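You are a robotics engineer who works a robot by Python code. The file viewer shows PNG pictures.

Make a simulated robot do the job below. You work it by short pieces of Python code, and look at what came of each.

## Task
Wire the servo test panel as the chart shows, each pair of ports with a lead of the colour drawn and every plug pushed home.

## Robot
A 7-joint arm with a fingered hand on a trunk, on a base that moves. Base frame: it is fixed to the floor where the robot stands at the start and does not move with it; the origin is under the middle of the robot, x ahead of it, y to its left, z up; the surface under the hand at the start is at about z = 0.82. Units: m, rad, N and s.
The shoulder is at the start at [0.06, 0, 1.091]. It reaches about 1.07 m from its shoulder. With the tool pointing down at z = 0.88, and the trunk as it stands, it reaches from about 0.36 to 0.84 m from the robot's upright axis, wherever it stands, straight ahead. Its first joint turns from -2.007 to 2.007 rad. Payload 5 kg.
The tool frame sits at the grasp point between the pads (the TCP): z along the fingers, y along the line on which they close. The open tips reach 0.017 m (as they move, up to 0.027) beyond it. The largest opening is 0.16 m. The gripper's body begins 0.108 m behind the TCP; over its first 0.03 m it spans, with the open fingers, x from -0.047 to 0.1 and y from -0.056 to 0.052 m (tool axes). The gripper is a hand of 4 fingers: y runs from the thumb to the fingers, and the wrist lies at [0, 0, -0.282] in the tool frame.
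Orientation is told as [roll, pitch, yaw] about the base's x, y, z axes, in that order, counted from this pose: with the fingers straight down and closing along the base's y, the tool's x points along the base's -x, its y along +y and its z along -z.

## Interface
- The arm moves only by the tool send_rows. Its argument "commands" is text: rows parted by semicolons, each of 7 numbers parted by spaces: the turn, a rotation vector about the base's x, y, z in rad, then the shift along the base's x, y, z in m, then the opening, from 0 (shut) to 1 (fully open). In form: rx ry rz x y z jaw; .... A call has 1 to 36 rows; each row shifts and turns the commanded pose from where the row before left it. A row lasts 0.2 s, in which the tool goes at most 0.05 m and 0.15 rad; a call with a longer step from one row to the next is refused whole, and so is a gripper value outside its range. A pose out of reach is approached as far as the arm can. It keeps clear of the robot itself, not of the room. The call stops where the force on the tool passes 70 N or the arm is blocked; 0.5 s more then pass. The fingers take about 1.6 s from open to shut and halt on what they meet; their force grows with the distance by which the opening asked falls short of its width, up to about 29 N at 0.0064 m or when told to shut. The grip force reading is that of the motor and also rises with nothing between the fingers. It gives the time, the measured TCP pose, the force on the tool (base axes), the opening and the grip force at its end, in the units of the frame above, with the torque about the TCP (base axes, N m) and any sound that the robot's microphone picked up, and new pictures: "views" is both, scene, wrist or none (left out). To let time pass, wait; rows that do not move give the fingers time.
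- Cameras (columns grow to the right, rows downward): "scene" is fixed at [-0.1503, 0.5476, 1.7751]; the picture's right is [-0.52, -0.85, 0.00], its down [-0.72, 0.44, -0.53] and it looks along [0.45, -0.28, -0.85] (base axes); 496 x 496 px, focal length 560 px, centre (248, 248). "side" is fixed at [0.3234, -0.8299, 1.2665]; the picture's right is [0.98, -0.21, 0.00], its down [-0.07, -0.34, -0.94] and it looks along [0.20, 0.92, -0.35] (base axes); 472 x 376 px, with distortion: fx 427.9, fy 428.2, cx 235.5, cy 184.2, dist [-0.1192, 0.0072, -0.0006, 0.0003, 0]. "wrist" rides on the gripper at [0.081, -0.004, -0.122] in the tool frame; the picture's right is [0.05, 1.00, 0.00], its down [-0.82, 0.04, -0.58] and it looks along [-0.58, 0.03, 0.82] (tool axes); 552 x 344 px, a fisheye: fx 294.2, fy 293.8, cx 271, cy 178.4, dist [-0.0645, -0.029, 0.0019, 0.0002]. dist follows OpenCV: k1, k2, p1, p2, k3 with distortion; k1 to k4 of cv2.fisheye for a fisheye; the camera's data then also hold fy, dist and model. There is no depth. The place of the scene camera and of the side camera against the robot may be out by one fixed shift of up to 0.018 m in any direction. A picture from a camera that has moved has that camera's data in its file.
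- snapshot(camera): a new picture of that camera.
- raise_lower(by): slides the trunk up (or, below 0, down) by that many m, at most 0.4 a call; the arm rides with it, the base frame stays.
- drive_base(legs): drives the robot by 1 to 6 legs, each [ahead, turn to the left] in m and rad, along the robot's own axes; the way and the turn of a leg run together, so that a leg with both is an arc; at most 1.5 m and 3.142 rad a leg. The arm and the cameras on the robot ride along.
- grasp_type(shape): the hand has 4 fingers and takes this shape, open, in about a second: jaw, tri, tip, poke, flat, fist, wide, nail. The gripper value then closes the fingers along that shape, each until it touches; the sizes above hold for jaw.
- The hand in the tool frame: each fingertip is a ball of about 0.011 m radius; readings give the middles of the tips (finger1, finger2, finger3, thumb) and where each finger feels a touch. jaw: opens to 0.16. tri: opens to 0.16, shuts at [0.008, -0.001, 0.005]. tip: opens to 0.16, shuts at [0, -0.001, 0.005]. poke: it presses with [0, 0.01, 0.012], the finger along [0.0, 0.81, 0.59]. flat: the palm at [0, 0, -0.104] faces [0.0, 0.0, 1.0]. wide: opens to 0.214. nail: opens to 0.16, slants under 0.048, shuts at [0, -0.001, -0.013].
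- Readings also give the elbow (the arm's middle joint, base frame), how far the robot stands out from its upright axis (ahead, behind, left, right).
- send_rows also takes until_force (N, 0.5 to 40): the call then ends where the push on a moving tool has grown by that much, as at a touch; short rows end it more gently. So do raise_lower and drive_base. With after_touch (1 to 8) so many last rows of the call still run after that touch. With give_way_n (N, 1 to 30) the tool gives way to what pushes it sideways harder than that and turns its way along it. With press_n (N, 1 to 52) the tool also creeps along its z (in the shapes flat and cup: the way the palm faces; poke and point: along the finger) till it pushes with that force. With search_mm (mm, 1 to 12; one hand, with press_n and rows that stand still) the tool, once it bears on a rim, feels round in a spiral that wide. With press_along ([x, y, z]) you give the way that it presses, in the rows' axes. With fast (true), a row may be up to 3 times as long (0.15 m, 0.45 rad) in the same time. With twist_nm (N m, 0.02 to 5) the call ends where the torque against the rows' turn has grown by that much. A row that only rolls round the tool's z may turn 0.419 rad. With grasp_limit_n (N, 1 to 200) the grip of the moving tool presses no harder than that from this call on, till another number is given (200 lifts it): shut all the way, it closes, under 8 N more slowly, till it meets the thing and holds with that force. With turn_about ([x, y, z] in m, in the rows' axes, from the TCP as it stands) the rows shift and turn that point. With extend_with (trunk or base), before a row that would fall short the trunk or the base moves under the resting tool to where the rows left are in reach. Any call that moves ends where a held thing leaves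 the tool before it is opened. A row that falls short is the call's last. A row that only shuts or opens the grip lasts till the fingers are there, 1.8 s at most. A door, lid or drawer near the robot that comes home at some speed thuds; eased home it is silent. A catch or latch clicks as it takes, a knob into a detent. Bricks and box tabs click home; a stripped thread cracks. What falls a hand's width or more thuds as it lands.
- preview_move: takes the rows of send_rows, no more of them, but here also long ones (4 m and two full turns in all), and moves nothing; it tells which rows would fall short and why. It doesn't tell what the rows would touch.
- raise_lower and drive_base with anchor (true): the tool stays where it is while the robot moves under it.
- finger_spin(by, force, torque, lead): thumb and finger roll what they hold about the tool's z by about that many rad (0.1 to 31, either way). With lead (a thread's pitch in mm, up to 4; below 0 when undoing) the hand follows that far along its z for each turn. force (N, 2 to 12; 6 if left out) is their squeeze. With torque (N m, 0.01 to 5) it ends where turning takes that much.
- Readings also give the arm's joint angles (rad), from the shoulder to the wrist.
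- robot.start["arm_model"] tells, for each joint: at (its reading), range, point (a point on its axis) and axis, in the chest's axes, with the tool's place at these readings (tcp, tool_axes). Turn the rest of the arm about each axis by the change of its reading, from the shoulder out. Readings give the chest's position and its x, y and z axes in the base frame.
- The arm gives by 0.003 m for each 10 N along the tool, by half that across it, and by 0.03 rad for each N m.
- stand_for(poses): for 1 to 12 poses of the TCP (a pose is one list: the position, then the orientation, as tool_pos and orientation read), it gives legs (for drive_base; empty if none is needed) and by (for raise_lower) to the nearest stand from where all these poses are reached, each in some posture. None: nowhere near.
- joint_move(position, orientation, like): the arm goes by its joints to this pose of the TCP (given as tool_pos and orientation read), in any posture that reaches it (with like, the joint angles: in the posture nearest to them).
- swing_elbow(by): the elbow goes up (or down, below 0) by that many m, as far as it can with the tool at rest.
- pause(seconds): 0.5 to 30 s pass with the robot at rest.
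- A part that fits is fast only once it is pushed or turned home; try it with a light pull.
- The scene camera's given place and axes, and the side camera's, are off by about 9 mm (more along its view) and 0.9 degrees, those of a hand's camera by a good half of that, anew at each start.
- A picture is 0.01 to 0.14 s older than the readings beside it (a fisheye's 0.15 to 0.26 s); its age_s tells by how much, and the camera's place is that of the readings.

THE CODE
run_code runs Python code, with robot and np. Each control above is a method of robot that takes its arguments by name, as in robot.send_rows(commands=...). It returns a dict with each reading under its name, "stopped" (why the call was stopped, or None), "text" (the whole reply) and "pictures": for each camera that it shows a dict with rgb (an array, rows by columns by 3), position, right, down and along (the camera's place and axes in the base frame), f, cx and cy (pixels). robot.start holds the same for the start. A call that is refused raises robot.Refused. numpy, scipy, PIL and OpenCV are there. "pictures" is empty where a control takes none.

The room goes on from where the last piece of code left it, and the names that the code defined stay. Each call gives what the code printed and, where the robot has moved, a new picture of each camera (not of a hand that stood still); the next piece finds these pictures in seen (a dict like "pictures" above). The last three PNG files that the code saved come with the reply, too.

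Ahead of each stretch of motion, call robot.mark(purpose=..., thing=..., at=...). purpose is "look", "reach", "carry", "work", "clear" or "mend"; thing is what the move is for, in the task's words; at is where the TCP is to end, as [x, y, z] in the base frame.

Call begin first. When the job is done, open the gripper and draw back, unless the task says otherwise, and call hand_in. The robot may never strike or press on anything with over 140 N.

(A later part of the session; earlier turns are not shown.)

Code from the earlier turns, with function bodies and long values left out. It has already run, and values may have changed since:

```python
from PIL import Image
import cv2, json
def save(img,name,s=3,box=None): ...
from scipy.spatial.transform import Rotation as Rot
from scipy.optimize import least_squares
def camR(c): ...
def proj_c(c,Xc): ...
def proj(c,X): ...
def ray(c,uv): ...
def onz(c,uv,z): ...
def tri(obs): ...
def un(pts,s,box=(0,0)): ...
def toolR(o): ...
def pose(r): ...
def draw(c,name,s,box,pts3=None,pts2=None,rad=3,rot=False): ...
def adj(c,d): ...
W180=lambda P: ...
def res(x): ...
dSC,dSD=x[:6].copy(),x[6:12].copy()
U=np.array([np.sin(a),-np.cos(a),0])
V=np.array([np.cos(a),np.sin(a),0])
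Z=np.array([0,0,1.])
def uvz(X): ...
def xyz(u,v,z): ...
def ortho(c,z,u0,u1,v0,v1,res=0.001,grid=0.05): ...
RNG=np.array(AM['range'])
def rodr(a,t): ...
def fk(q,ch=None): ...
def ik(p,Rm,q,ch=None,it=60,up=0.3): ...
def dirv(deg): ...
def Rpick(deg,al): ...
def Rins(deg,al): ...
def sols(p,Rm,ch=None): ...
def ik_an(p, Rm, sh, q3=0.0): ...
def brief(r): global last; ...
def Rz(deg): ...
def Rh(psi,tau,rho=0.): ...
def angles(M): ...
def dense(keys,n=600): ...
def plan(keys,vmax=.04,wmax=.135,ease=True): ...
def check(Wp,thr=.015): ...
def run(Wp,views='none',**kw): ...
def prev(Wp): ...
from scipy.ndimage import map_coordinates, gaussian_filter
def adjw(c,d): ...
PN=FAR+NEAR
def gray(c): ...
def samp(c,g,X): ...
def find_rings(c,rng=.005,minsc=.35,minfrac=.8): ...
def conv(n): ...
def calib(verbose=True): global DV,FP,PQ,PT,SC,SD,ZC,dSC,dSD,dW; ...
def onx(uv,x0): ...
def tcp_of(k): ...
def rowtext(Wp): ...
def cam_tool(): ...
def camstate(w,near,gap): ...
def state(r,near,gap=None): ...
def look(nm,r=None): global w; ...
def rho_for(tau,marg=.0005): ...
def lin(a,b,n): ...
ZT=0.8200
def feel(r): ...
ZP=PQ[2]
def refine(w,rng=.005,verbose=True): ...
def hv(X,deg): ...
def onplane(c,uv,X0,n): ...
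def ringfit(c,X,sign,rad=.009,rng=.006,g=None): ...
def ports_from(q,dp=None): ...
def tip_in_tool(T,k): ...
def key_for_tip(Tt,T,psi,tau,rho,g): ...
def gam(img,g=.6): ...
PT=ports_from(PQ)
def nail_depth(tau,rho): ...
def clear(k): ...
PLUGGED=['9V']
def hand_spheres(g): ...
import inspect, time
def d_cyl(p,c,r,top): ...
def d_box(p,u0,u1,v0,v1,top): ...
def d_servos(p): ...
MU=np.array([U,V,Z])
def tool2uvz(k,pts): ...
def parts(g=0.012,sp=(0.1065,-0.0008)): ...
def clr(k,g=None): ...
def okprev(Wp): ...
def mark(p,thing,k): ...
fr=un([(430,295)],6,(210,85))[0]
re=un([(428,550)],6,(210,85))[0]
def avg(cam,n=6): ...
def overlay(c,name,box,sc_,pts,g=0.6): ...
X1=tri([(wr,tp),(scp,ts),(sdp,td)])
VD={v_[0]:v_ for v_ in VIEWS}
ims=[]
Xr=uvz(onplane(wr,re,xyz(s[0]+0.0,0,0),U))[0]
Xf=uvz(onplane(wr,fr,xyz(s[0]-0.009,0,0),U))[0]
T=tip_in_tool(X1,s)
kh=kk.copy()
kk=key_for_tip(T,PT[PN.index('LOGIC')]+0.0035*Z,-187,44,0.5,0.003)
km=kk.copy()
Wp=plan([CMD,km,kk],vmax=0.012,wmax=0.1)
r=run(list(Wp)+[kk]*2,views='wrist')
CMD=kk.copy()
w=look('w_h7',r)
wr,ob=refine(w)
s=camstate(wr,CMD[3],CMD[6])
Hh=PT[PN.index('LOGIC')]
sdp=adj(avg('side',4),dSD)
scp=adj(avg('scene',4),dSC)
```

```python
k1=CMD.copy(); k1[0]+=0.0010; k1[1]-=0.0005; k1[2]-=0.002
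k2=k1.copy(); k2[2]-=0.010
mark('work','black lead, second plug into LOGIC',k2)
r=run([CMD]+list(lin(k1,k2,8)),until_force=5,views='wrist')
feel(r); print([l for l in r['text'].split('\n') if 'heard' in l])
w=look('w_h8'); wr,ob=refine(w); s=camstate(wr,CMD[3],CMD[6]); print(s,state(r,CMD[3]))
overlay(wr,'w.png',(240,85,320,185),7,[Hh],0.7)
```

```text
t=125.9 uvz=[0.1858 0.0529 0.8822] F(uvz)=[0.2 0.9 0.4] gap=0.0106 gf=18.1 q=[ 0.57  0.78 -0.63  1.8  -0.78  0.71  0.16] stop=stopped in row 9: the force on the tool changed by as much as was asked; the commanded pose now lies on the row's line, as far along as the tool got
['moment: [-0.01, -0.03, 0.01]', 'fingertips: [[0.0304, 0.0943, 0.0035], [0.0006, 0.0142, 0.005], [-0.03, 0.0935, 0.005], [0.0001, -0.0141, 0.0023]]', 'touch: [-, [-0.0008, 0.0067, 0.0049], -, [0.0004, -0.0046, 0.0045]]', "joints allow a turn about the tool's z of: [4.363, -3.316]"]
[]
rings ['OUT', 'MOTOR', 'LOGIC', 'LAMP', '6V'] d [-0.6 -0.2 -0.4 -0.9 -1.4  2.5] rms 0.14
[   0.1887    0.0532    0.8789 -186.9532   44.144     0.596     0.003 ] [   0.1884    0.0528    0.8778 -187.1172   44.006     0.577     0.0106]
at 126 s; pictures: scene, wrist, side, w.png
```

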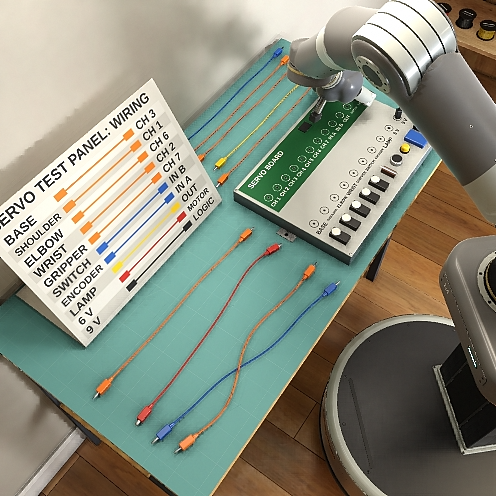

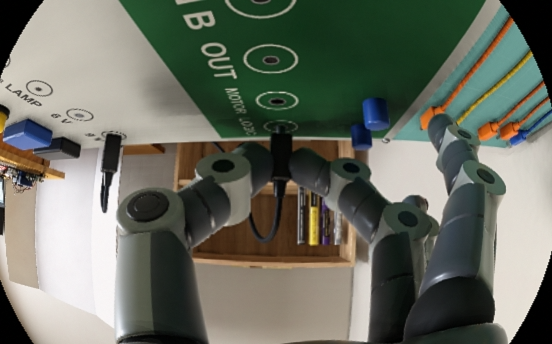

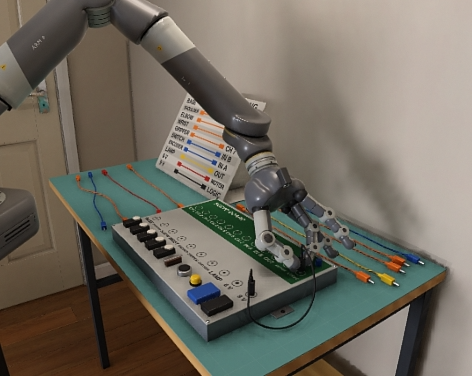

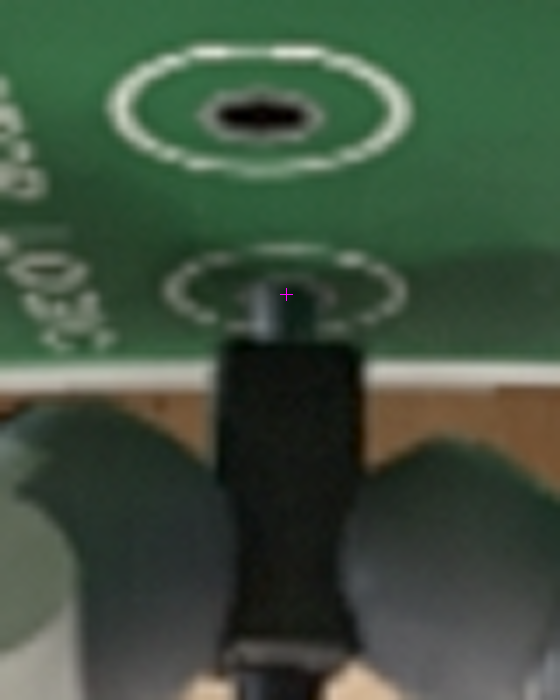

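```python
k1=k2.copy(); k1[2]=0.8775
k2=k1.copy(); k2[2]-=0.013
mark('work','black lead, second plug into LOGIC',k2)
r=run(list(lin(k1,k2,10)),until_force=16,views='wrist')
feel(r); print([l for l in r['text'].split('\n') if 'heard' in l])
w=look('w_h9'); wr,ob=refine(w); s=camstate(wr,CMD[3],CMD[6]); print(s,state(r,CMD[3]))
overlay(wr,'w.png',(240,85,320,185),7,[Hh],0.6)
```

```text
t=128.0 uvz=[0.1864 0.0534 0.8747] F(uvz)=[-0.5  1.5 14.6] gap=0.0107 gf=17.5 q=[ 0.57  0.8  -0.63  1.8  -0.78  0.7   0.18] stop=None
['moment: [-0.03, -0.01, 0.01]', 'fingertips: [[0.0304, 0.0943, 0.0035], [0.0006, 0.0142, 0.005], [-0.03, 0.0935, 0.005], [0.0001, -0.0141, 0.0023]]', 'touch: [-, [-0.0004, 0.0073, 0.0049], -, [0.0002, -0.0051, 0.004]]', "joints allow a turn about the tool's z of: [4.363, -3.316]"]
['heard: snap']
rings ['OUT', 'MOTOR', 'LAMP', '6V'] d [0.1 0.7 0.6 0.  0.7 1.7] rms 0.16
[   0.1893    0.0533    0.8726 -186.9559   44.3063    0.7201    0.003 ] [   0.189     0.0534    0.8703 -186.9888   44.2954    0.8202    0.0107]
at 128 s; pictures: scene, wrist, side, w.png
```

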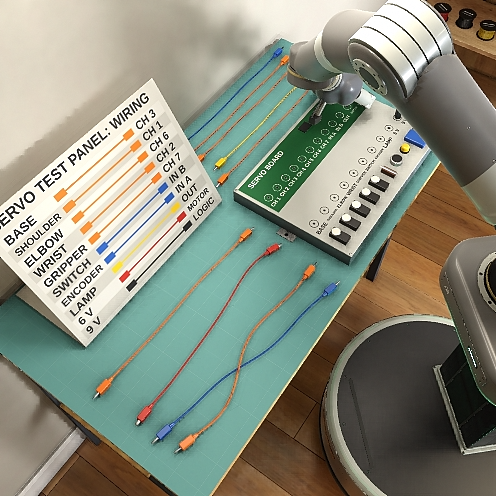

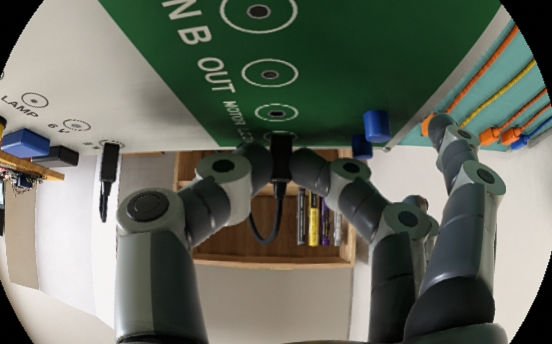

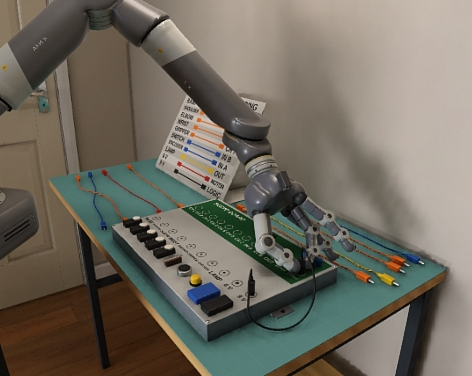

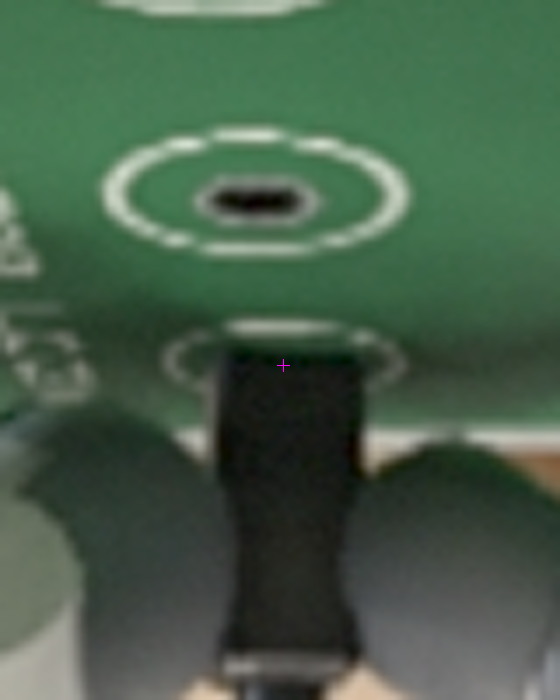

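```python
for n_ in ['nailopen','nail22','gripK','vK3','regK','heldK']:
    rr=VD[n_][1]; print(n_, {k_:rr.get(k_) for k_ in ['shape','finger_gap','grasp_force','fingertips','touch']})
Image.fromarray(np.vstack([VD['nail22'][2]['rgb'],VD['highK'][2]['rgb']])).resize((828,1032)).save('cmp.png')
```

```text
nailopen {'shape': 'nail', 'finger_gap': 0.1601, 'grasp_force': 0.1, 'fingertips': [[0.0301, 0.1237, -0.0149], [0.0002, 0.0907, 0.0058], [-0.0298, 0.1217, -0.0115], [-0.0006, -0.0899, 0.0054]], 'touch': None}
nail22 {'shape': 'nail', 'finger_gap': 0.0556, 'grasp_force': 0.1, 'fingertips': [[0.0301, 0.1237, -0.0149], [0.0001, 0.0299, -0.0101], [-0.0298, 0.1208, -0.0105], [0.0003, -0.05, 0.0035]], 'touch': None}
gripK {'shape': 'tip', 'finger_gap': 0.0017, 'grasp_force': 5.1, 'fingertips': [[0.0306, 0.1093, -0.0022], [0.0, 0.0129, 0.0065], [-0.0307, 0.1121, -0.0038], [0.0007, -0.0128, 0.0045]], 'touch': [None, [-0.0055, 0.0079, 0.0109], [-0.0374, 0.1122, 0.0021], [-0.0036, -0.0036, 0.0085]]}
vK3 {'shape': 'tip', 'finger_gap': 0.0099, 'grasp_force': 3.8, 'fingertips': [[0.0301, 0.1119, -0.004], [-0.001, 0.0144, 0.0059], [-0.0298, 0.1072, -0.0022], [-0.0002, -0.0167, 0.0038]], 'touch': [None, [0.0, 0.0051, 0.0067], None, [-0.0005, -0.008, 0.0091]]}
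regK {'shape': 'tip', 'finger_gap': 0.0142, 'grasp_force': 0.0, 'fingertips': [[0.03, 0.1241, -0.014], [-0.0005, 0.0175, 0.0059], [-0.03, 0.1241, -0.0147], [0.0004, -0.02, 0.0041]], 'touch': None}
heldK {'shape': 'tip', 'finger_gap': 0.0119, 'grasp_force': 8.6, 'fingertips': [[0.0291, 0.0949, 0.0037], [0.0007, 0.0144, 0.005], [-0.0301, 0.0949, 0.0038], [0.0004, -0.0173, 0.0032]], 'touch': [None, [0.0009, 0.0058, 0.0049], None, [-0.0018, -0.0059, 0.0044]]}
at 128 s; pictures: cmp.png
```

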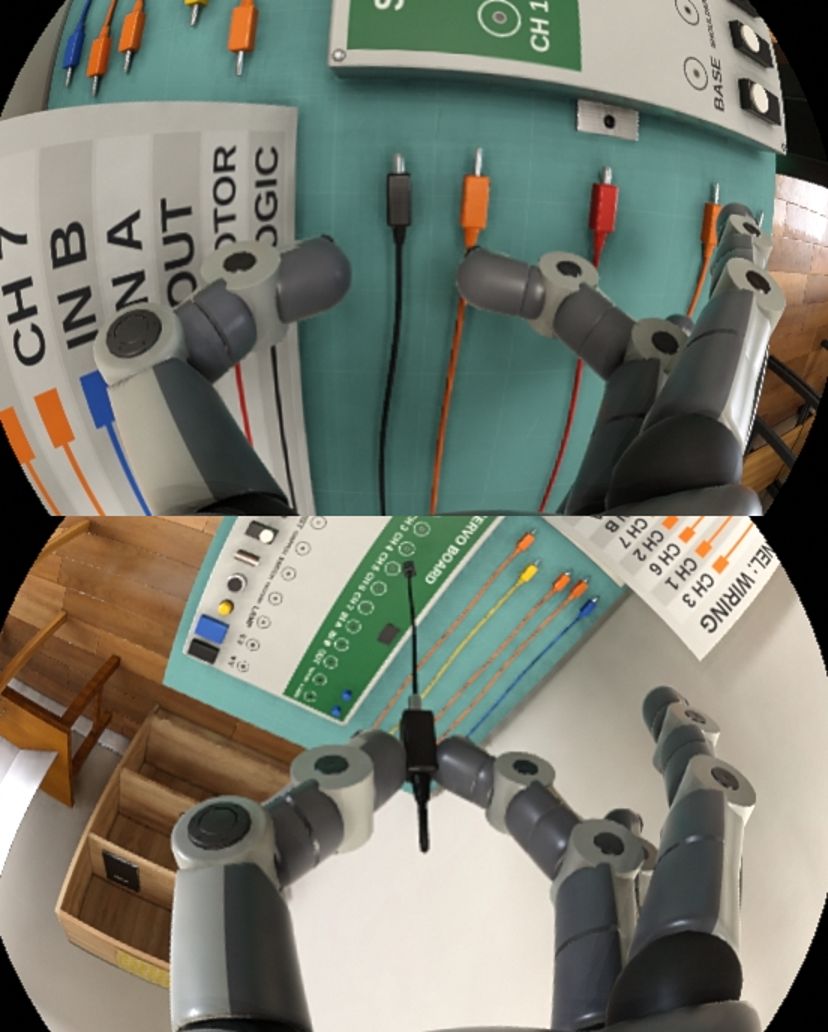

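```python
print(state(VD['in9V5'][1],-120), VD['in9V5'][1]['fingertips'],VD['in9V5'][1]['touch'])
scp=adj(avg('scene',6),dSC)
o=ortho(scp,ZT+0.008,-0.75,-0.19,-0.2,0.13,res=0.0005,grid=0.05)
print(type(o), getattr(o,'shape',None))
Image.fromarray(o).save('o.png') if isinstance(o,np.ndarray) else o.save('o.png')
```

```text
[   0.1928   -0.0604    0.8737 -220.2142   27.0338    3.2672    0.01  ] [[0.0307, 0.0957, 0.0042], [0.0002, 0.013, 0.0049], [-0.0295, 0.094, 0.0058], [0.0, -0.0146, 0.0033]] [None, [-0.0003, 0.0056, 0.0049], None, [-0.0004, -0.006, 0.0042]]
<class 'numpy.ndarray'> (660, 1120, 3)
at 128 s; pictures: o.png
```

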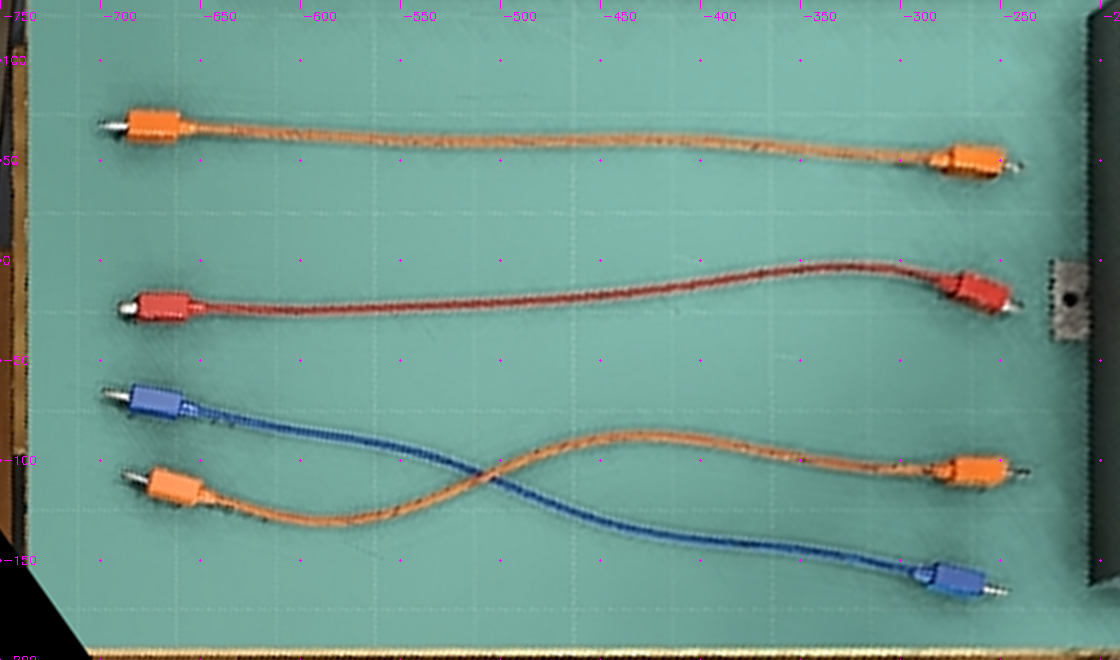

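```python
for n_ in ['vK3','onO2','regK','heldK']:
    print(n_, VD[n_][1]['joint angles'], state(VD[n_][1],0), VD[n_][1]["joints allow a turn about the tool's z of"])
print(RNG)
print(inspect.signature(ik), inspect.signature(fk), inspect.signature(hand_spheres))
print(hand_spheres(0.012) if True else '')
```

```text
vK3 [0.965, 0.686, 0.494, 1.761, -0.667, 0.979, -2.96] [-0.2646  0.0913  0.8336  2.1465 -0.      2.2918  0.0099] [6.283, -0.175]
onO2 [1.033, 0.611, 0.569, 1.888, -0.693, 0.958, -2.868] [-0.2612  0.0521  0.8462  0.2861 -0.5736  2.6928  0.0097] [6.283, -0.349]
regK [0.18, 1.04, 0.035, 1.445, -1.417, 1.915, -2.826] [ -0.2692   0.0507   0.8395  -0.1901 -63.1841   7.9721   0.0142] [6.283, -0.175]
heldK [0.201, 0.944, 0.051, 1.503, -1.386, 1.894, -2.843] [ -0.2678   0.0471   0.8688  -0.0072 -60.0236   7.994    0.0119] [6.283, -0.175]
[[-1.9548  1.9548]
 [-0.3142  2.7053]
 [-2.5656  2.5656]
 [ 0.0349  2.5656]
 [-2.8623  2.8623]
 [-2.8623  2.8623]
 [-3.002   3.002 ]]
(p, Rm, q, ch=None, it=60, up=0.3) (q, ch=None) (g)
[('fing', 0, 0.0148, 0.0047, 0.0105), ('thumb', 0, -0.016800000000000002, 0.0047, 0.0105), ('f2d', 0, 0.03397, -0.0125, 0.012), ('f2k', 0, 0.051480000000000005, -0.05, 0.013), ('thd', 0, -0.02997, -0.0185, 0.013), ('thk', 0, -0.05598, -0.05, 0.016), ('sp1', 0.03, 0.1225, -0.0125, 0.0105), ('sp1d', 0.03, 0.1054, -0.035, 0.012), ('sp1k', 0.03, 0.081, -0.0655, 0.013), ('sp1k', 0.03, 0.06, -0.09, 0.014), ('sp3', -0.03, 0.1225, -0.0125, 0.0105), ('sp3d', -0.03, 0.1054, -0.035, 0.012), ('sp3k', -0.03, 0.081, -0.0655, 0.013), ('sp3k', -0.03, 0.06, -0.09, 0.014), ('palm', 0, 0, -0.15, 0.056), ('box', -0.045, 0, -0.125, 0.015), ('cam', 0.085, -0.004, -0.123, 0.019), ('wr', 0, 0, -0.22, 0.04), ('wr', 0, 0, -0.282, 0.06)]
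at 128 s; pictures: none, as the robot has not moved
```

```python
def cmask(rgb,col):
    a=rgb.astype(float); r_,g_,b_=a[...,0],a[...,1],a[...,2]; s_=r_+g_+b_+30
    if col in('red','orange'): m=(r_-b_)/s_ if col=='orange' else (r_-g_)/s_
    elif col=='yellow': m=((r_+g_)/2-b_)/s_
    elif col=='blue': m=(b_-g_)/s_
    return m
def hull_sd(P2,G):
    from scipy.spatial import ConvexHull
    eq=ConvexHull(P2).equations
    return (G@eq[:,:2].T+eq[:,2]).max(1)
DIM=[0.025,0.012]
def plug_pts(c3,Rm,Lb=None,Wb=None):
    Lb=Lb or DIM[0]; Wb=Wb or DIM[1]; e=0.0008; h_=Wb/2
    cs=[(a*h_,b*(h_-e)) for a in(-1,1) for b in(-1,1)]+[(a*(h_-e),b*h_) for a in(-1,1) for b in(-1,1)]
    body=np.array([[x*Lb/2,y,z] for x in(-1,1) for y,z in cs])
    an=np.linspace(0,2*np.pi,8,endpoint=False)
    rel=np.array([[x,r_*np.cos(t),r_*np.sin(t)] for x,r_ in[(-Lb/2,0.0036),(-Lb/2-0.010,0.0026)] for t in an])
    return c3+body@Rm.T, c3+rel@Rm.T
def lying_R(p,pitch=0,roll=0):
    return MU.T@Rot.from_euler('ZYX',[p,-pitch,roll],degrees=True).as_matrix()
def fit_lying(c,col,u,v,p,zb,fitdim=False,show=None,box=None):
    m=cmask(c['rgb'],col)
    x=np.array([u,v,p,DIM[0],DIM[1]],float)
    for sig in (3.0,1.2,0.6):
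        c3=xyz(x[0],x[1],zb+0.006); b_,rl=plug_pts(c3,lying_R(x[2]),x[3],x[4]); q=proj(c,np.vstack([b_,rl]))
        pad=4+3*sig; x0_,y0_=np.maximum(np.floor(q.min(0)-pad).astype(int),0); x1_,y1_=np.minimum(np.ceil(q.max(0)+pad).astype(int),np.array(m.shape[::-1])-1)
        gx,gy=np.meshgrid(np.arange(x0_,x1_+1),np.arange(y0_,y1_+1)); G=np.c_[gx.ravel(),gy.ravel()].astype(float)
        mm=gaussian_filter(m,max(sig-0.6,0.01))[gy,gx].ravel()
        keep=hull_sd(proj(c,b_),G)<pad
        G=G[keep]; mm=mm[keep]
        lo=np.percentile(mm,25); hi=np.percentile(mm,92); mm=np.clip((mm-lo)/(hi-lo),0,1)
        mm=np.clip((mm-0.1)/0.7,0,1)
        def rs(y):
            yy=np.r_[y[0]/1000,y[1]/1000,y[2],(y[3]/1000 if fitdim else DIM[0]),(y[4]/1000 if fitdim else DIM[1])]
            b_,rl=plug_pts(xyz(yy[0],yy[1],zb+0.006),lying_R(yy[2]),yy[3],yy[4])
            d=np.minimum(hull_sd(proj(c,b_),G),hull_sd(proj(c,rl),G))
            return 1/(1+np.exp(np.clip(d/(0.6*sig),-30,30)))-mm
        y0=x*[1000,1000,1,1000,1000]
        so=least_squares(rs,y0 if fitdim else y0[:3],diff_step=None,x_scale=1.0,loss='soft_l1',f_scale=0.3)
        x[:len(so.x)]=so.x/np.array([1000,1000,1,1000,1000])[:len(so.x)]
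    return x,float(np.sqrt(np.mean(so.fun**2)))
def showfit(c,fits,name,box,sc_=5,g=0.7):
    im=cv2.resize(np.ascontiguousarray(gam(c['rgb'],g)[box[1]:box[3],box[0]:box[2]]),None,fx=sc_,fy=sc_,interpolation=cv2.INTER_CUBIC)
    for c3,Rm in fits:
        b_,_=plug_pts(c3,Rm); q=((proj(c,b_)-box[:2]+.5)*sc_).astype(np.int32)
        cv2.polylines(im,[cv2.convexHull(q)],True,(255,0,255),1)
    Image.fromarray(im).save(name)
for col,u_,v_,p_ in [('red',-0.258,-0.016,-20),('orange',-0.2615,0.05,-3)]:
    print(fit_lying(scp,col,u_,v_,p_,ZT))
CMD=k2.copy()
ka=CMD.copy(); ka[2]=0.8722
kb=ka.copy(); kb[6]=0.022
hd=dirv(173); hd=np.array([hd@U,hd@V])
kc=kb.copy(); kc[:2]+=0.012*hd; kc[2]+=0.022
kd=np.array([0.13,0.052,ZP+0.10,-178,30,0,0.024])
ke=np.array([-0.08,0.02,ZP+0.13,-95,8,0,0.024])
kf=np.array([-0.245,-0.010,ZT+0.10,-26,0,0,0.022])
kg=np.array([-0.258,-0.016,ZT+0.05,-20,0,0,0.022])
Wp=plan([kb,kc,kd,ke,kf,kg],vmax=0.045,wmax=0.145); print(len(Wp)); check(Wp,0.012)
```

```text
(array([ -0.2603,  -0.0153, -18.7917,   0.025 ,   0.012 ]), 0.10166921655760999)
(array([-0.2633,  0.0501, -5.3726,  0.025 ,  0.012 ]), 0.10883911791682829)
26
rows 25 tight: {'fing/panel': (6, 0), 'fing/caps': (12, 0), 'thumb/panel': (6, 0), 'f2d/caps': (4, 0)}
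at 128 s; pictures: none, as the robot has not moved
```

```python
W0=list(lin(CMD,ka,2))+[kb]+list(plan([kb,kc,kd],vmax=0.03,wmax=0.12))[1:]
Wall=list(lin(CMD,ka,2))+list(Wp)+[kg,kg]
if okprev(Wall):
    robot.mark(purpose='clear',thing='black lead, second plug',at=[float(x) for x in xyz(*kc[:3])])
    r=run(list(lin(CMD,ka,2))+[kb])
    mark('reach','red lead, first plug',kg)
    r=run(list(Wp)+[kg,kg],views='wrist'); CMD=kg.copy(); feel(r)
    PLUGGED.append('LOGIC')
    w=look('r_hov',r); s=camstate(w,CMD[3],CMD[6]); print(s)
    f1,e1=fit_lying(w,'red',-0.2603,-0.0153,-19,ZT); f2,e2=fit_lying(w,'orange',-0.2633,0.0501,-5,ZT)
    print(f1,e1,f2,e2, fit_lying(w,'red',*f1[:3],ZT,fitdim=True))
    showfit(w,[(xyz(f[0],f[1],ZT+.006),lying_R(f[2])) for f in (f1,f2)],'w.png',(140,40,340,190))
```

```text
every row is in reach
t=129.7 uvz=[0.1873 0.0524 0.8778] F(uvz)=[-0.   0.2 -0.5] gap=0.0222 gf=0.0 q=[ 0.58  0.79 -0.63  1.81 -0.78  0.7   0.17] stop=None
t=135.3 uvz=[-0.2601 -0.0153  0.8751] F(uvz)=[-0.5  0.6 -0.9] gap=0.0228 gf=0.0 q=[ 0.74  0.35  0.21  2.14 -0.32  0.77 -2.68] stop=None
['moment: [0.01, -0.01, 0.02]', 'fingertips: [[0.0307, 0.1221, -0.0128], [0.0004, 0.022, 0.0061], [-0.0305, 0.1252, -0.0144], [-0.0008, -0.0254, 0.0042]]', "joints allow a turn about the tool's z of: [6.283, -0.873]"]
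[ -0.2582  -0.0154   0.8712 -20.4034  -0.0105  -0.0665   0.022 ]
[ -0.2613  -0.0163 -20.7946   0.025    0.012 ] 0.11094155987143624 [-0.264   0.0474  8.2007  0.025   0.012 ] 0.3210566049469673 (array([ -0.2612,  -0.0164, -20.8273,   0.0232,   0.0121]), 0.09418641287255874)
at 135 s; pictures: scene, wrist, side, w.png
```

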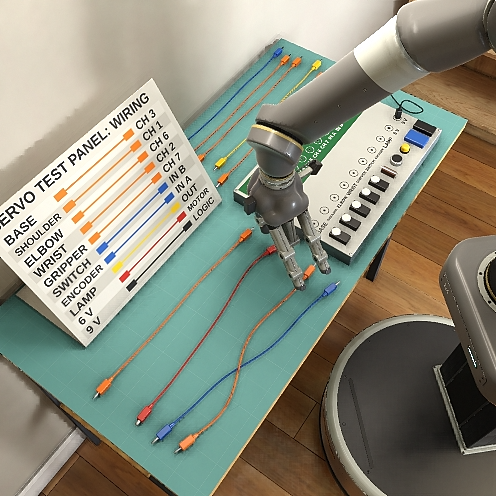

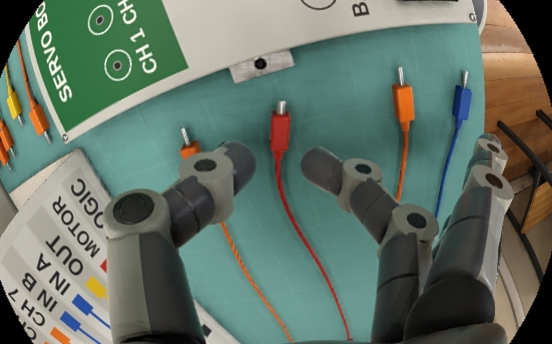

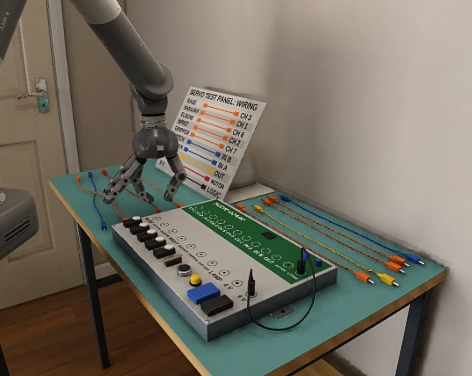

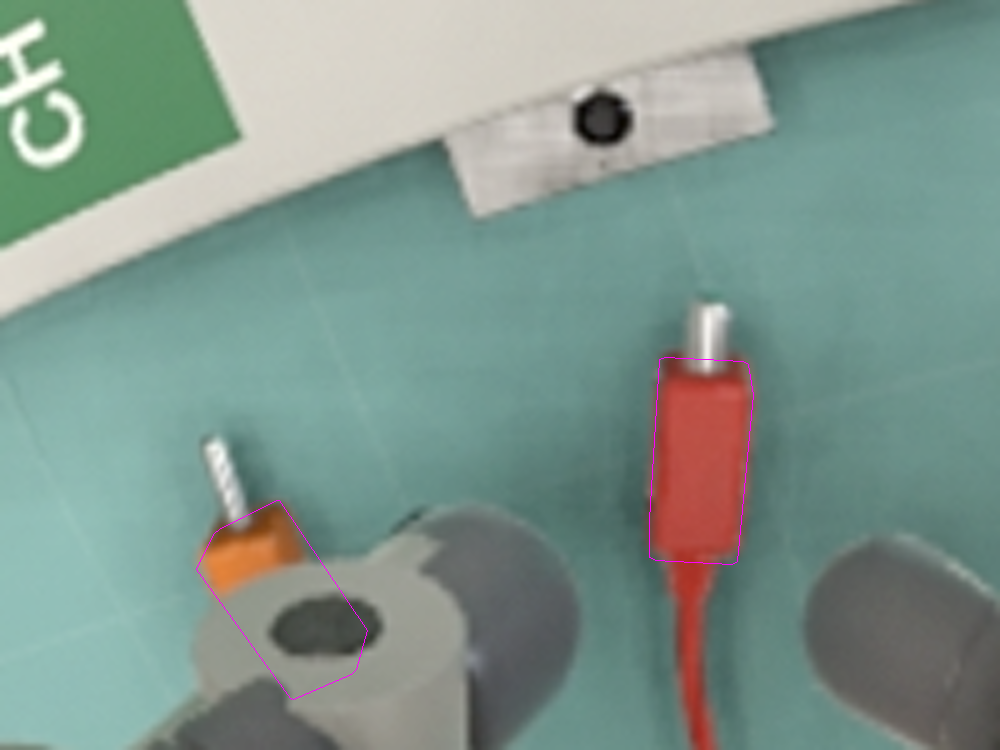

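```python
DIM[0]=0.024
def d2(deg): return np.array([np.cos(np.radians(deg)),np.sin(np.radians(deg))])
tipo=uvz(onz(w,un([(211,437)],5,(140,40))[0],ZT+0.006)).ravel(); baso=uvz(onz(w,un([(240,527)],5,(140,40))[0],ZT+0.006)).ravel()
print(tipo,baso,np.linalg.norm(tipo-baso),np.degrees(np.arctan2(*(tipo-baso)[[1,0]])))
f1,e1=fit_lying(w,'red',*f1[:3],ZT)
def vpick(f,s,zs,thing,rho=-1,back=0.0005,gopen=0.019,press=0.003):
    global CMD
    psi=f[2]+360*np.round((CMD[3]-f[2])/360)
    uv=f[:2]-back*d2(psi)+(CMD[:2]-s[:2])
    k1=np.array([uv[0],uv[1],zs+0.024,psi,0,rho,gopen]); k2=k1.copy(); k2[2]=zs+0.0137-press
    Wp=list(plan([CMD,k1,k2],vmax=0.012,wmax=0.1))
    k3=k2.copy(); k3[6]=0.007
    mark('reach',thing,k2)
    r=run(Wp+[k2,k3,k3,k3],views='wrist',grasp_limit_n=4); CMD=k3.copy(); feel(r); return r
r=vpick(f1,s,ZT,'red lead, first plug')
w=look('r_pk',r); s=camstate(w,CMD[3],CMD[6]); print(s)
save(gam(w['rgb'],0.7),'w.png',5,(140,70,360,210))
```

```text
[-0.2361  0.0462  0.826 ] [-0.2506  0.0484  0.826 ] 0.014605950080697733 -8.584482192499001
t=137.6 uvz=[-0.2636 -0.0153  0.8397] F(uvz)=[0.4 0.7 4.8] gap=0.0123 gf=4.0 q=[ 0.71  0.42  0.19  2.17 -0.33  0.64 -2.58] stop=None
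['moment: [0.0, -0.12, 0.0]', 'fingertips: [[0.0307, 0.1145, -0.0074], [0.0002, 0.0137, 0.0052], [-0.0303, 0.1159, -0.0079], [-0.0005, -0.0188, 0.0038]]', 'touch: [-, [-0.0012, 0.0057, 0.0056], -, [0.0018, -0.0178, 0.0155]]', "joints allow a turn about the tool's z of: [6.283, -0.873]"]
[ -0.263   -0.0167   0.8334 -20.9422   0.1177  -1.2028   0.007 ]
at 138 s; pictures: scene, wrist, side, w.png
```

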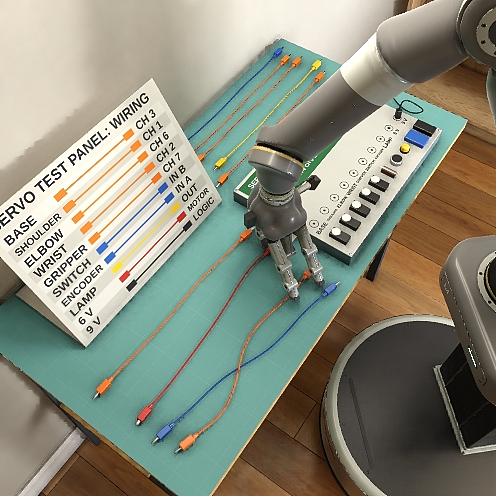

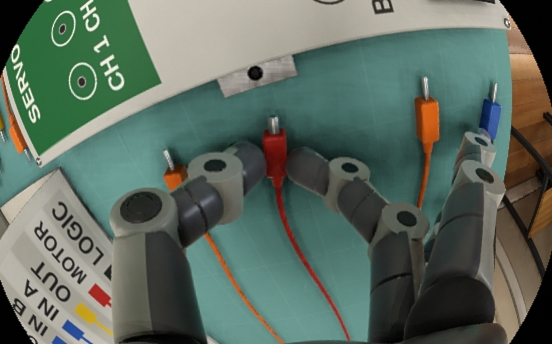

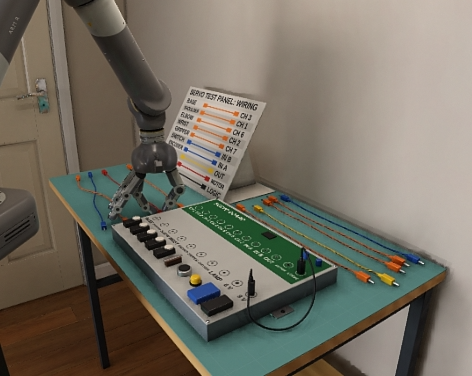

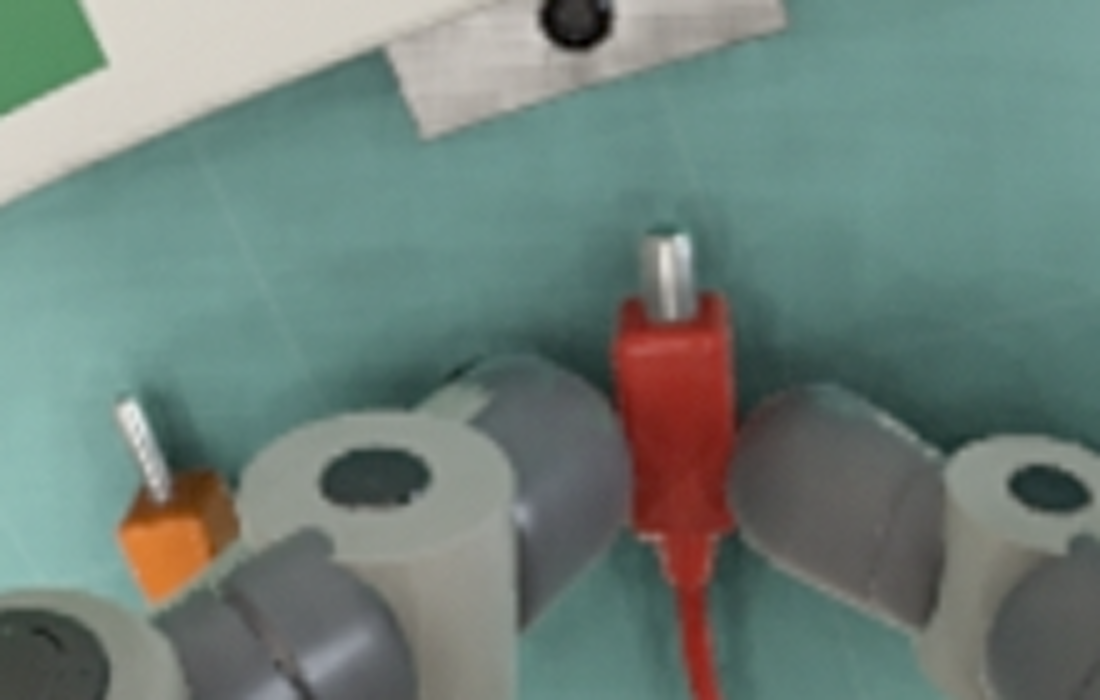

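```python
tipo=uvz(onz(w,un([(127,400)],5,(140,70))[0],ZT+0.006)).ravel(); baso=uvz(onz(w,un([(160,500)],5,(140,70))[0],ZT+0.006)).ravel()
print(tipo,baso,np.linalg.norm(tipo-baso),np.degrees(np.arctan2(*(tipo-baso)[[1,0]])))
fh,eh=fit_lying(w,'red',s[0],s[1],s[3],ZT); print(fh,eh)
off=np.array([(fh[:2]-s[:2])@d2(s[3]),(fh[:2]-s[:2])@d2(s[3]+90),fh[2]-s[3]]); print('held offset along, left, yaw',off)
ped=np.array([-0.2632,0.0499,-6.5])
def vcarry(ped,off,zs,ztop,thing,fwd=-0.0005):
    global CMD
    psi=ped[2]-off[2]; psi+=360*np.round((CMD[3]-psi)/360)
    uv=ped[:2]+fwd*d2(ped[2])-off[0]*d2(psi)-off[1]*d2(psi+90)
    k1=CMD.copy(); k1[2]=zs+0.0137+0.007
    k2=CMD.copy(); k2[:2]+=0.25*(uv-CMD[:2]); k2[3]+=0.25*(psi-CMD[3]); k2[2]=ztop+0.0137+0.003
    k3=CMD.copy(); k3[:2]=uv; k3[3]=psi; k3[2]=ztop+0.0137+0.004
    Wp=list(plan([CMD,k1,k2,k3],vmax=0.014,wmax=0.1)); print(len(Wp))
    mark('carry',thing,k3)
    r=run(Wp+[k3,k3],views='wrist',grasp_limit_n=4); CMD=k3.copy(); feel(r); return r
if abs(tipo[1]-0.047)<0.003 and abs(off[0])<0.006:
    r=vcarry(ped,off,ZT,ZT+0.012,'red lead, first plug')
    w=look('r_ov',r); s=camstate(w,CMD[3],CMD[6]); print(s)
    showfit(w,[(xyz(ped[0],ped[1],ZT+.006),lying_R(ped[2]))],'w.png',(210,85,350,205),6)
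```

```text
[-0.2374  0.0442  0.826 ] [-0.2513  0.047   0.826 ] 0.014142750812045675 -11.655382333137643
[ -0.2608  -0.0158 -13.8254   0.024    0.012 ] 0.1939644538643825
held offset along, left, yaw [0.0017 0.0017 7.1169]
9
t=139.7 uvz=[-0.267   0.0486  0.8534] F(uvz)=[ 0.1 -0.1  0. ] gap=0.0110 gf=4.1 q=[ 0.74  0.5   0.22  1.96 -0.38  0.79 -2.76] stop=None
['moment: [-0.02, -0.03, -0.05]', 'fingertips: [[0.0296, 0.1051, -0.0003], [0.0005, 0.0137, 0.0059], [-0.0298, 0.1089, -0.0004], [-0.0008, -0.0176, 0.0039]]', 'touch: [-, [-0.0015, 0.0043, 0.0068], -, [0.0011, -0.0078, 0.0059]]', "joints allow a turn about the tool's z of: [6.283, -0.698]"]
[ -0.2663   0.0493   0.8505 -14.1393   0.1714  -1.1316   0.007 ]
at 140 s; pictures: scene, wrist, side, w.png
```

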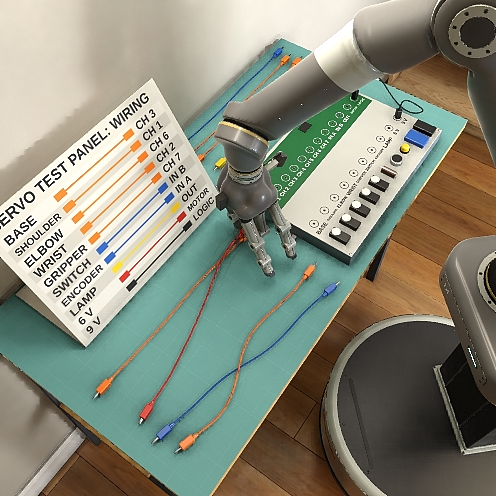

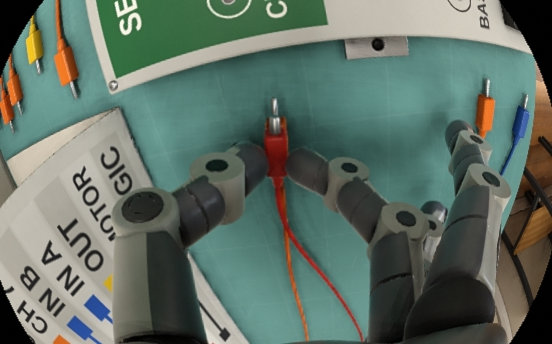

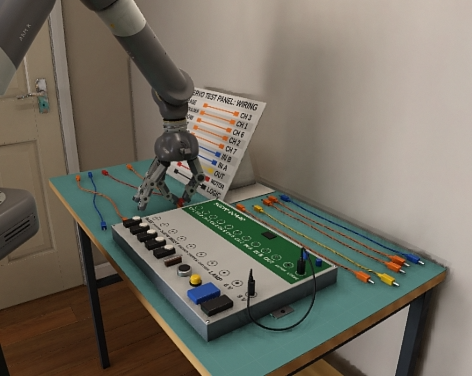

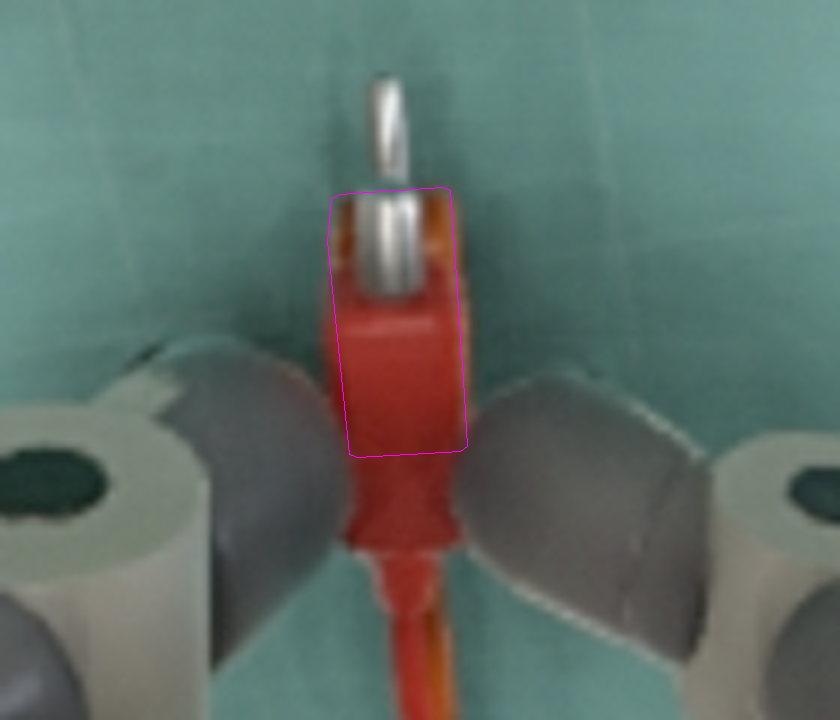

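```python
fh,eh=fit_lying(w,'red',s[0]+0.002,s[1],s[3]+5,s[2]-0.0137); print(fh,eh)
def setdown(ztop,shift,thing):
    global CMD
    k1=CMD.copy(); k1[:2]+=shift; k1[2]=ztop+0.0137+0.001; k2=k1.copy(); k2[2]=ztop+0.0137-0.0022
    mark('carry',thing,k2)
    r=run([CMD,k1,(k1+k2)/2,k2,k2],views='none'); CMD=k2.copy(); feel(r); return r
def pitch_back(cen,p,ztop,thing,rear=0.0055,tau=-63,rho=8,dz=0.0062,g=0.015):
    global CMD
    psi=p+360*np.round((CMD[3]-p)/360)
    uv=cen-(0.012-rear)*d2(psi)
    k1=CMD.copy(); k1[6]=g; k1[2]+=0.001
    k3=np.array([uv[0],uv[1],ztop+dz,psi,tau,rho,g])
    k2=(k1+k3)/2; k2[2]=ztop+0.0105; k2[5]=rho*0.4
    Wp=list(plan([k1,k2,k3],vmax=0.02,wmax=0.13))
    mark('reach',thing,k3)
    r=run([CMD]+Wp+[k3,k3],views='wrist'); CMD=k3.copy(); feel(r); return r
sh_=0.0006*d2(s[3]-90)
cen=fh[:2]+(CMD[:2]-s[:2])+sh_
r=setdown(ZT+0.012,sh_,'red lead, first plug')
if r['finger_gap']>0.009:
    r=pitch_back(cen,-8,ZT+0.012,'red lead, first plug')
    w=look('r_rg',r); s=camstate(w,CMD[3],CMD[6]); print(s)
    fr_,er=fit_lying(w,'red',cen[0],cen[1],-8,ZT+0.012); print(fr_,er)
    showfit(w,[(xyz(fr_[0],fr_[1],ZT+.018),lying_R(fr_[2]))],'w.png',(210,85,350,205),6)
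```

```text
[-0.2638  0.05   -7.9603  0.024   0.012 ] 0.24882407293864645
t=140.6 uvz=[-0.2681  0.0487  0.8493] F(uvz)=[ 0.9 -0.2  1. ] gap=0.0110 gf=4.1 q=[ 0.74  0.51  0.22  1.96 -0.38  0.78 -2.75] stop=None
['moment: [0.02, 0.0, 0.02]', 'fingertips: [[0.0296, 0.1051, -0.0003], [0.0005, 0.0137, 0.0059], [-0.0298, 0.1089, -0.0004], [-0.0008, -0.0176, 0.0039]]', 'touch: [-, [-0.0006, 0.0054, 0.0052], -, [0.0006, -0.0069, 0.006]]', "joints allow a turn about the tool's z of: [6.283, -0.698]"]
t=143.9 uvz=[-0.2756  0.0518  0.8411] F(uvz)=[-0.3  0.3  0.8] gap=0.0159 gf=0.0 q=[ 0.08  1.1  -0.18  1.33 -1.2   1.93 -2.92] stop=None
['moment: [0.01, 0.03, -0.03]', 'fingertips: [[0.0305, 0.119, -0.0105], [0.0005, 0.0174, 0.0056], [-0.0297, 0.1253, -0.0154], [0.0001, -0.0197, 0.0039]]', "joints allow a turn about the tool's z of: [6.283, 0.0]"]
[ -0.2704   0.0488   0.84    -7.8829 -63.0131   7.7636   0.015 ]
[ -0.2622   0.0476 -10.1222   0.024    0.012 ] 0.1868461939129401
at 144 s; pictures: scene, wrist, side, w.png
```

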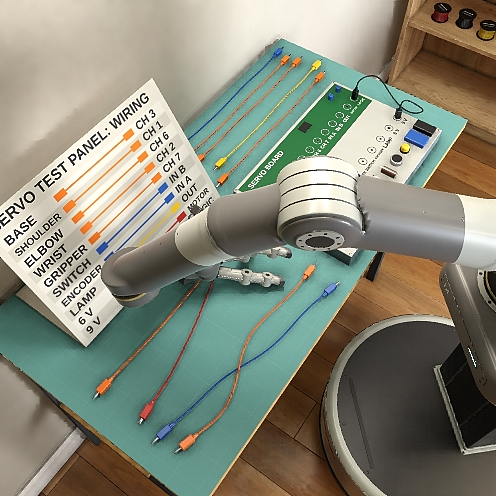

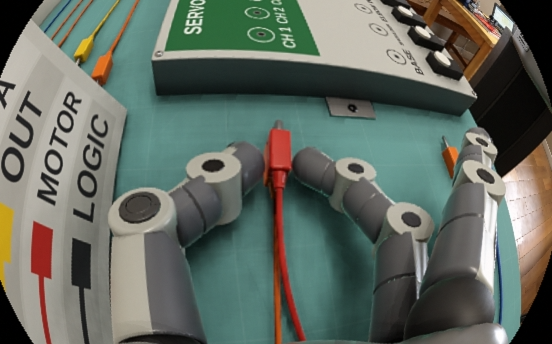

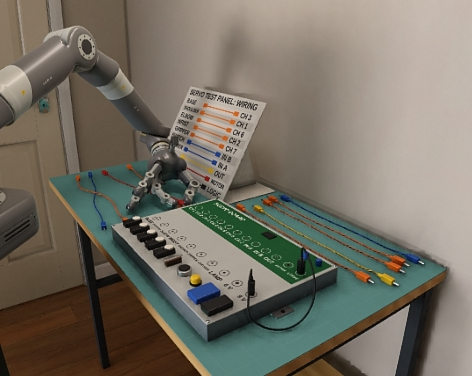

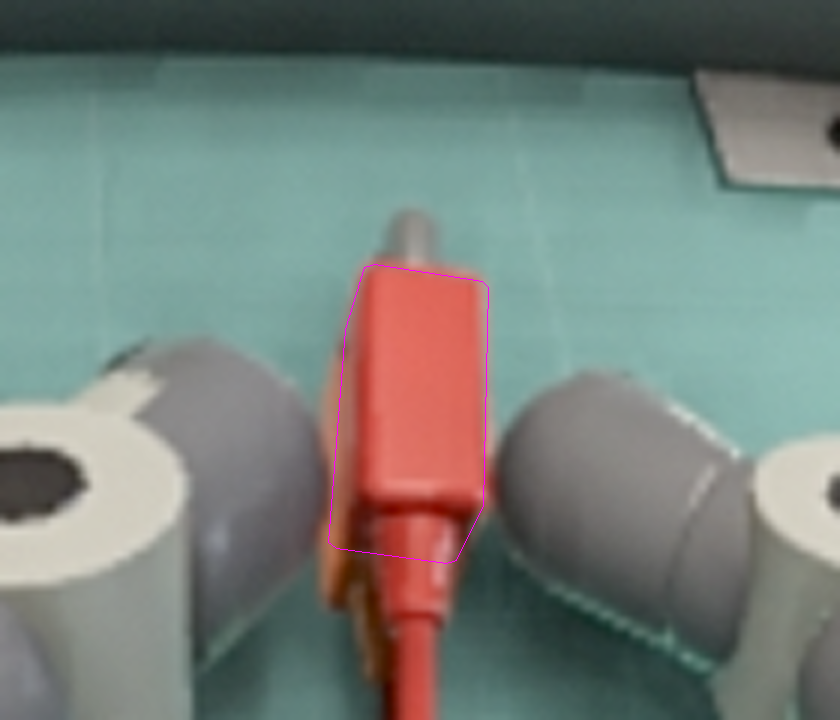

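```python
k1=CMD.copy(); k1[:2]+=0.0012*d2(-8); k1[2]-=0.0008
k2=k1.copy(); k2[6]=0.006
mark('reach','red lead, first plug',k2)
r=run([CMD,k1,k2,k2,k2],grasp_limit_n=8,views='wrist'); CMD=k2.copy(); feel(r)
w=look('r_gr',r); save(gam(w['rgb'],0.7),'w.png',5,(210,85,350,205))
g=0.004
ks=[CMD,np.array([CMD[0],CMD[1]-0.003,ZT+0.05,-8,-62,8,g]),
 np.array([-0.30,0.01,1.02,-30,-35,5,g]),
 np.array([-0.29,-0.04,1.20,-75,0,2,g]),
 np.array([-0.20,-0.08,1.275,-115,20,2,g]),
 np.array([-0.07,-0.106,1.275,-135,27,2,g])]
Wp=plan(ks,vmax=0.035,wmax=0.135); print(len(Wp)); check(Wp,0.015)
```

```text
t=145.6 uvz=[-0.2742  0.052   0.8404] F(uvz)=[-0.1 -1.3  2.5] gap=0.0122 gf=8.5 q=[ 0.08  1.1  -0.18  1.34 -1.2   1.93 -2.92] stop=None
['moment: [-0.02, 0.26, -0.06]', 'fingertips: [[0.0299, 0.1053, -0.0016], [0.0, 0.0129, 0.0047], [-0.0295, 0.107, -0.002], [-0.0002, -0.0164, 0.0031]]', 'touch: [-, [0.0009, 0.0049, 0.0053], [-0.0382, 0.105, 0.0021], [-0.001, -0.0072, 0.0042]]', "joints allow a turn about the tool's z of: [6.283, 0.0]"]
27
rows 26 tight: {'fing/table': (8, 0), 'thumb/table': (4, 0), 'thd/table': (10, 0), 'sp3/table': (-7, 0), 'sp3d/table': (3, 0)}
at 146 s; pictures: scene, wrist, side, w.png
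```

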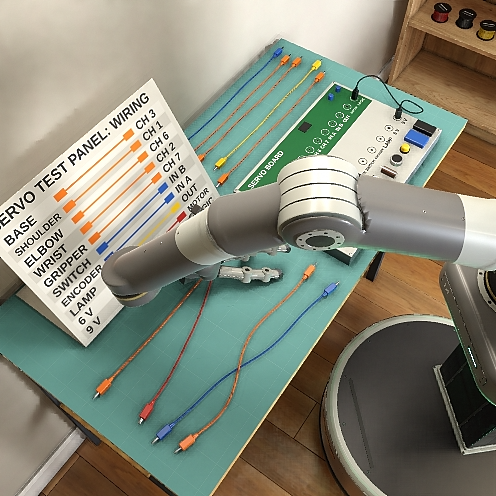

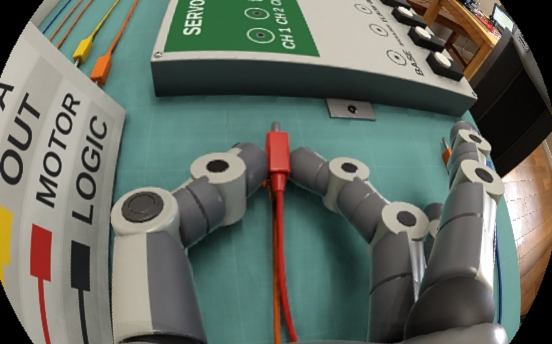

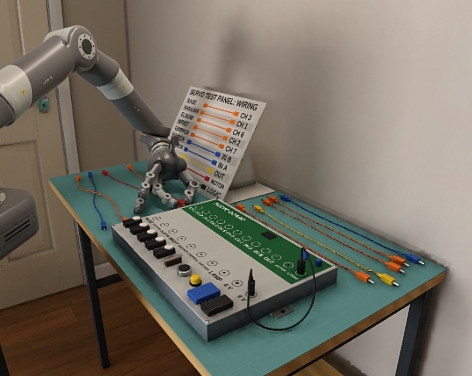

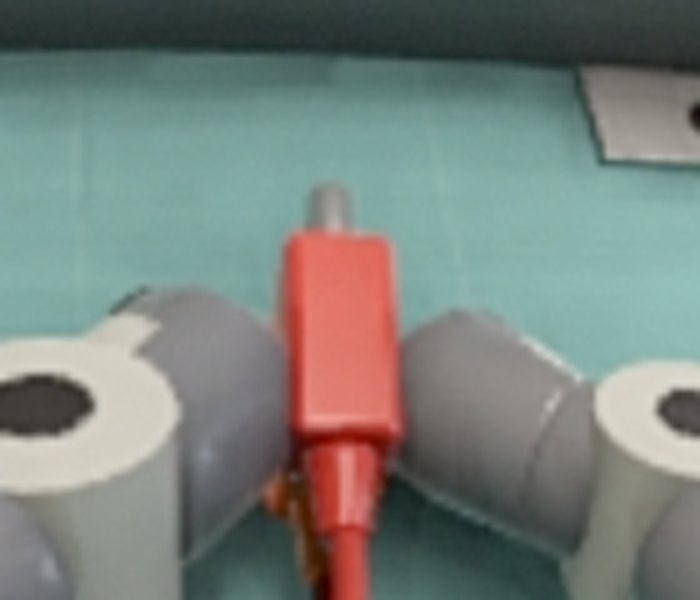

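```python
if okprev(Wp):
    mark('carry','red lead',ks[-1])
    r=run(list(Wp)+[ks[-1]]*2,views='wrist',grasp_limit_n=10); CMD=ks[-1].copy(); feel(r)
    w=look('r_hi',r); s=camstate(w,CMD[3],CMD[6]); print(s)
    t0=time.time()
    SN=[robot.snapshot(camera='side') for i in range(6)]
    print([x['text'][:60] for x in SN], time.time()-t0)
    ims=[cv2.resize(np.ascontiguousarray(x['pictures']['side']['rgb'][180:270,150:230]),None,fx=3,fy=3,interpolation=cv2.INTER_CUBIC) for x in SN]
    Image.fromarray(np.vstack([np.hstack(ims[:3]),np.hstack(ims[3:])])).save('cmp.png')
```

```text
would fall short: row 20, 21, 22, 23, 24, 25 (row 20: joint 2 at its end (1 is at the shoulder); short by 0.011 m and 0.052 rad; another posture of the arm reaches the last pose; with extend_with the robot looks for a place from which the rows are in reach)
at 146 s; pictures: scene, wrist, side
```

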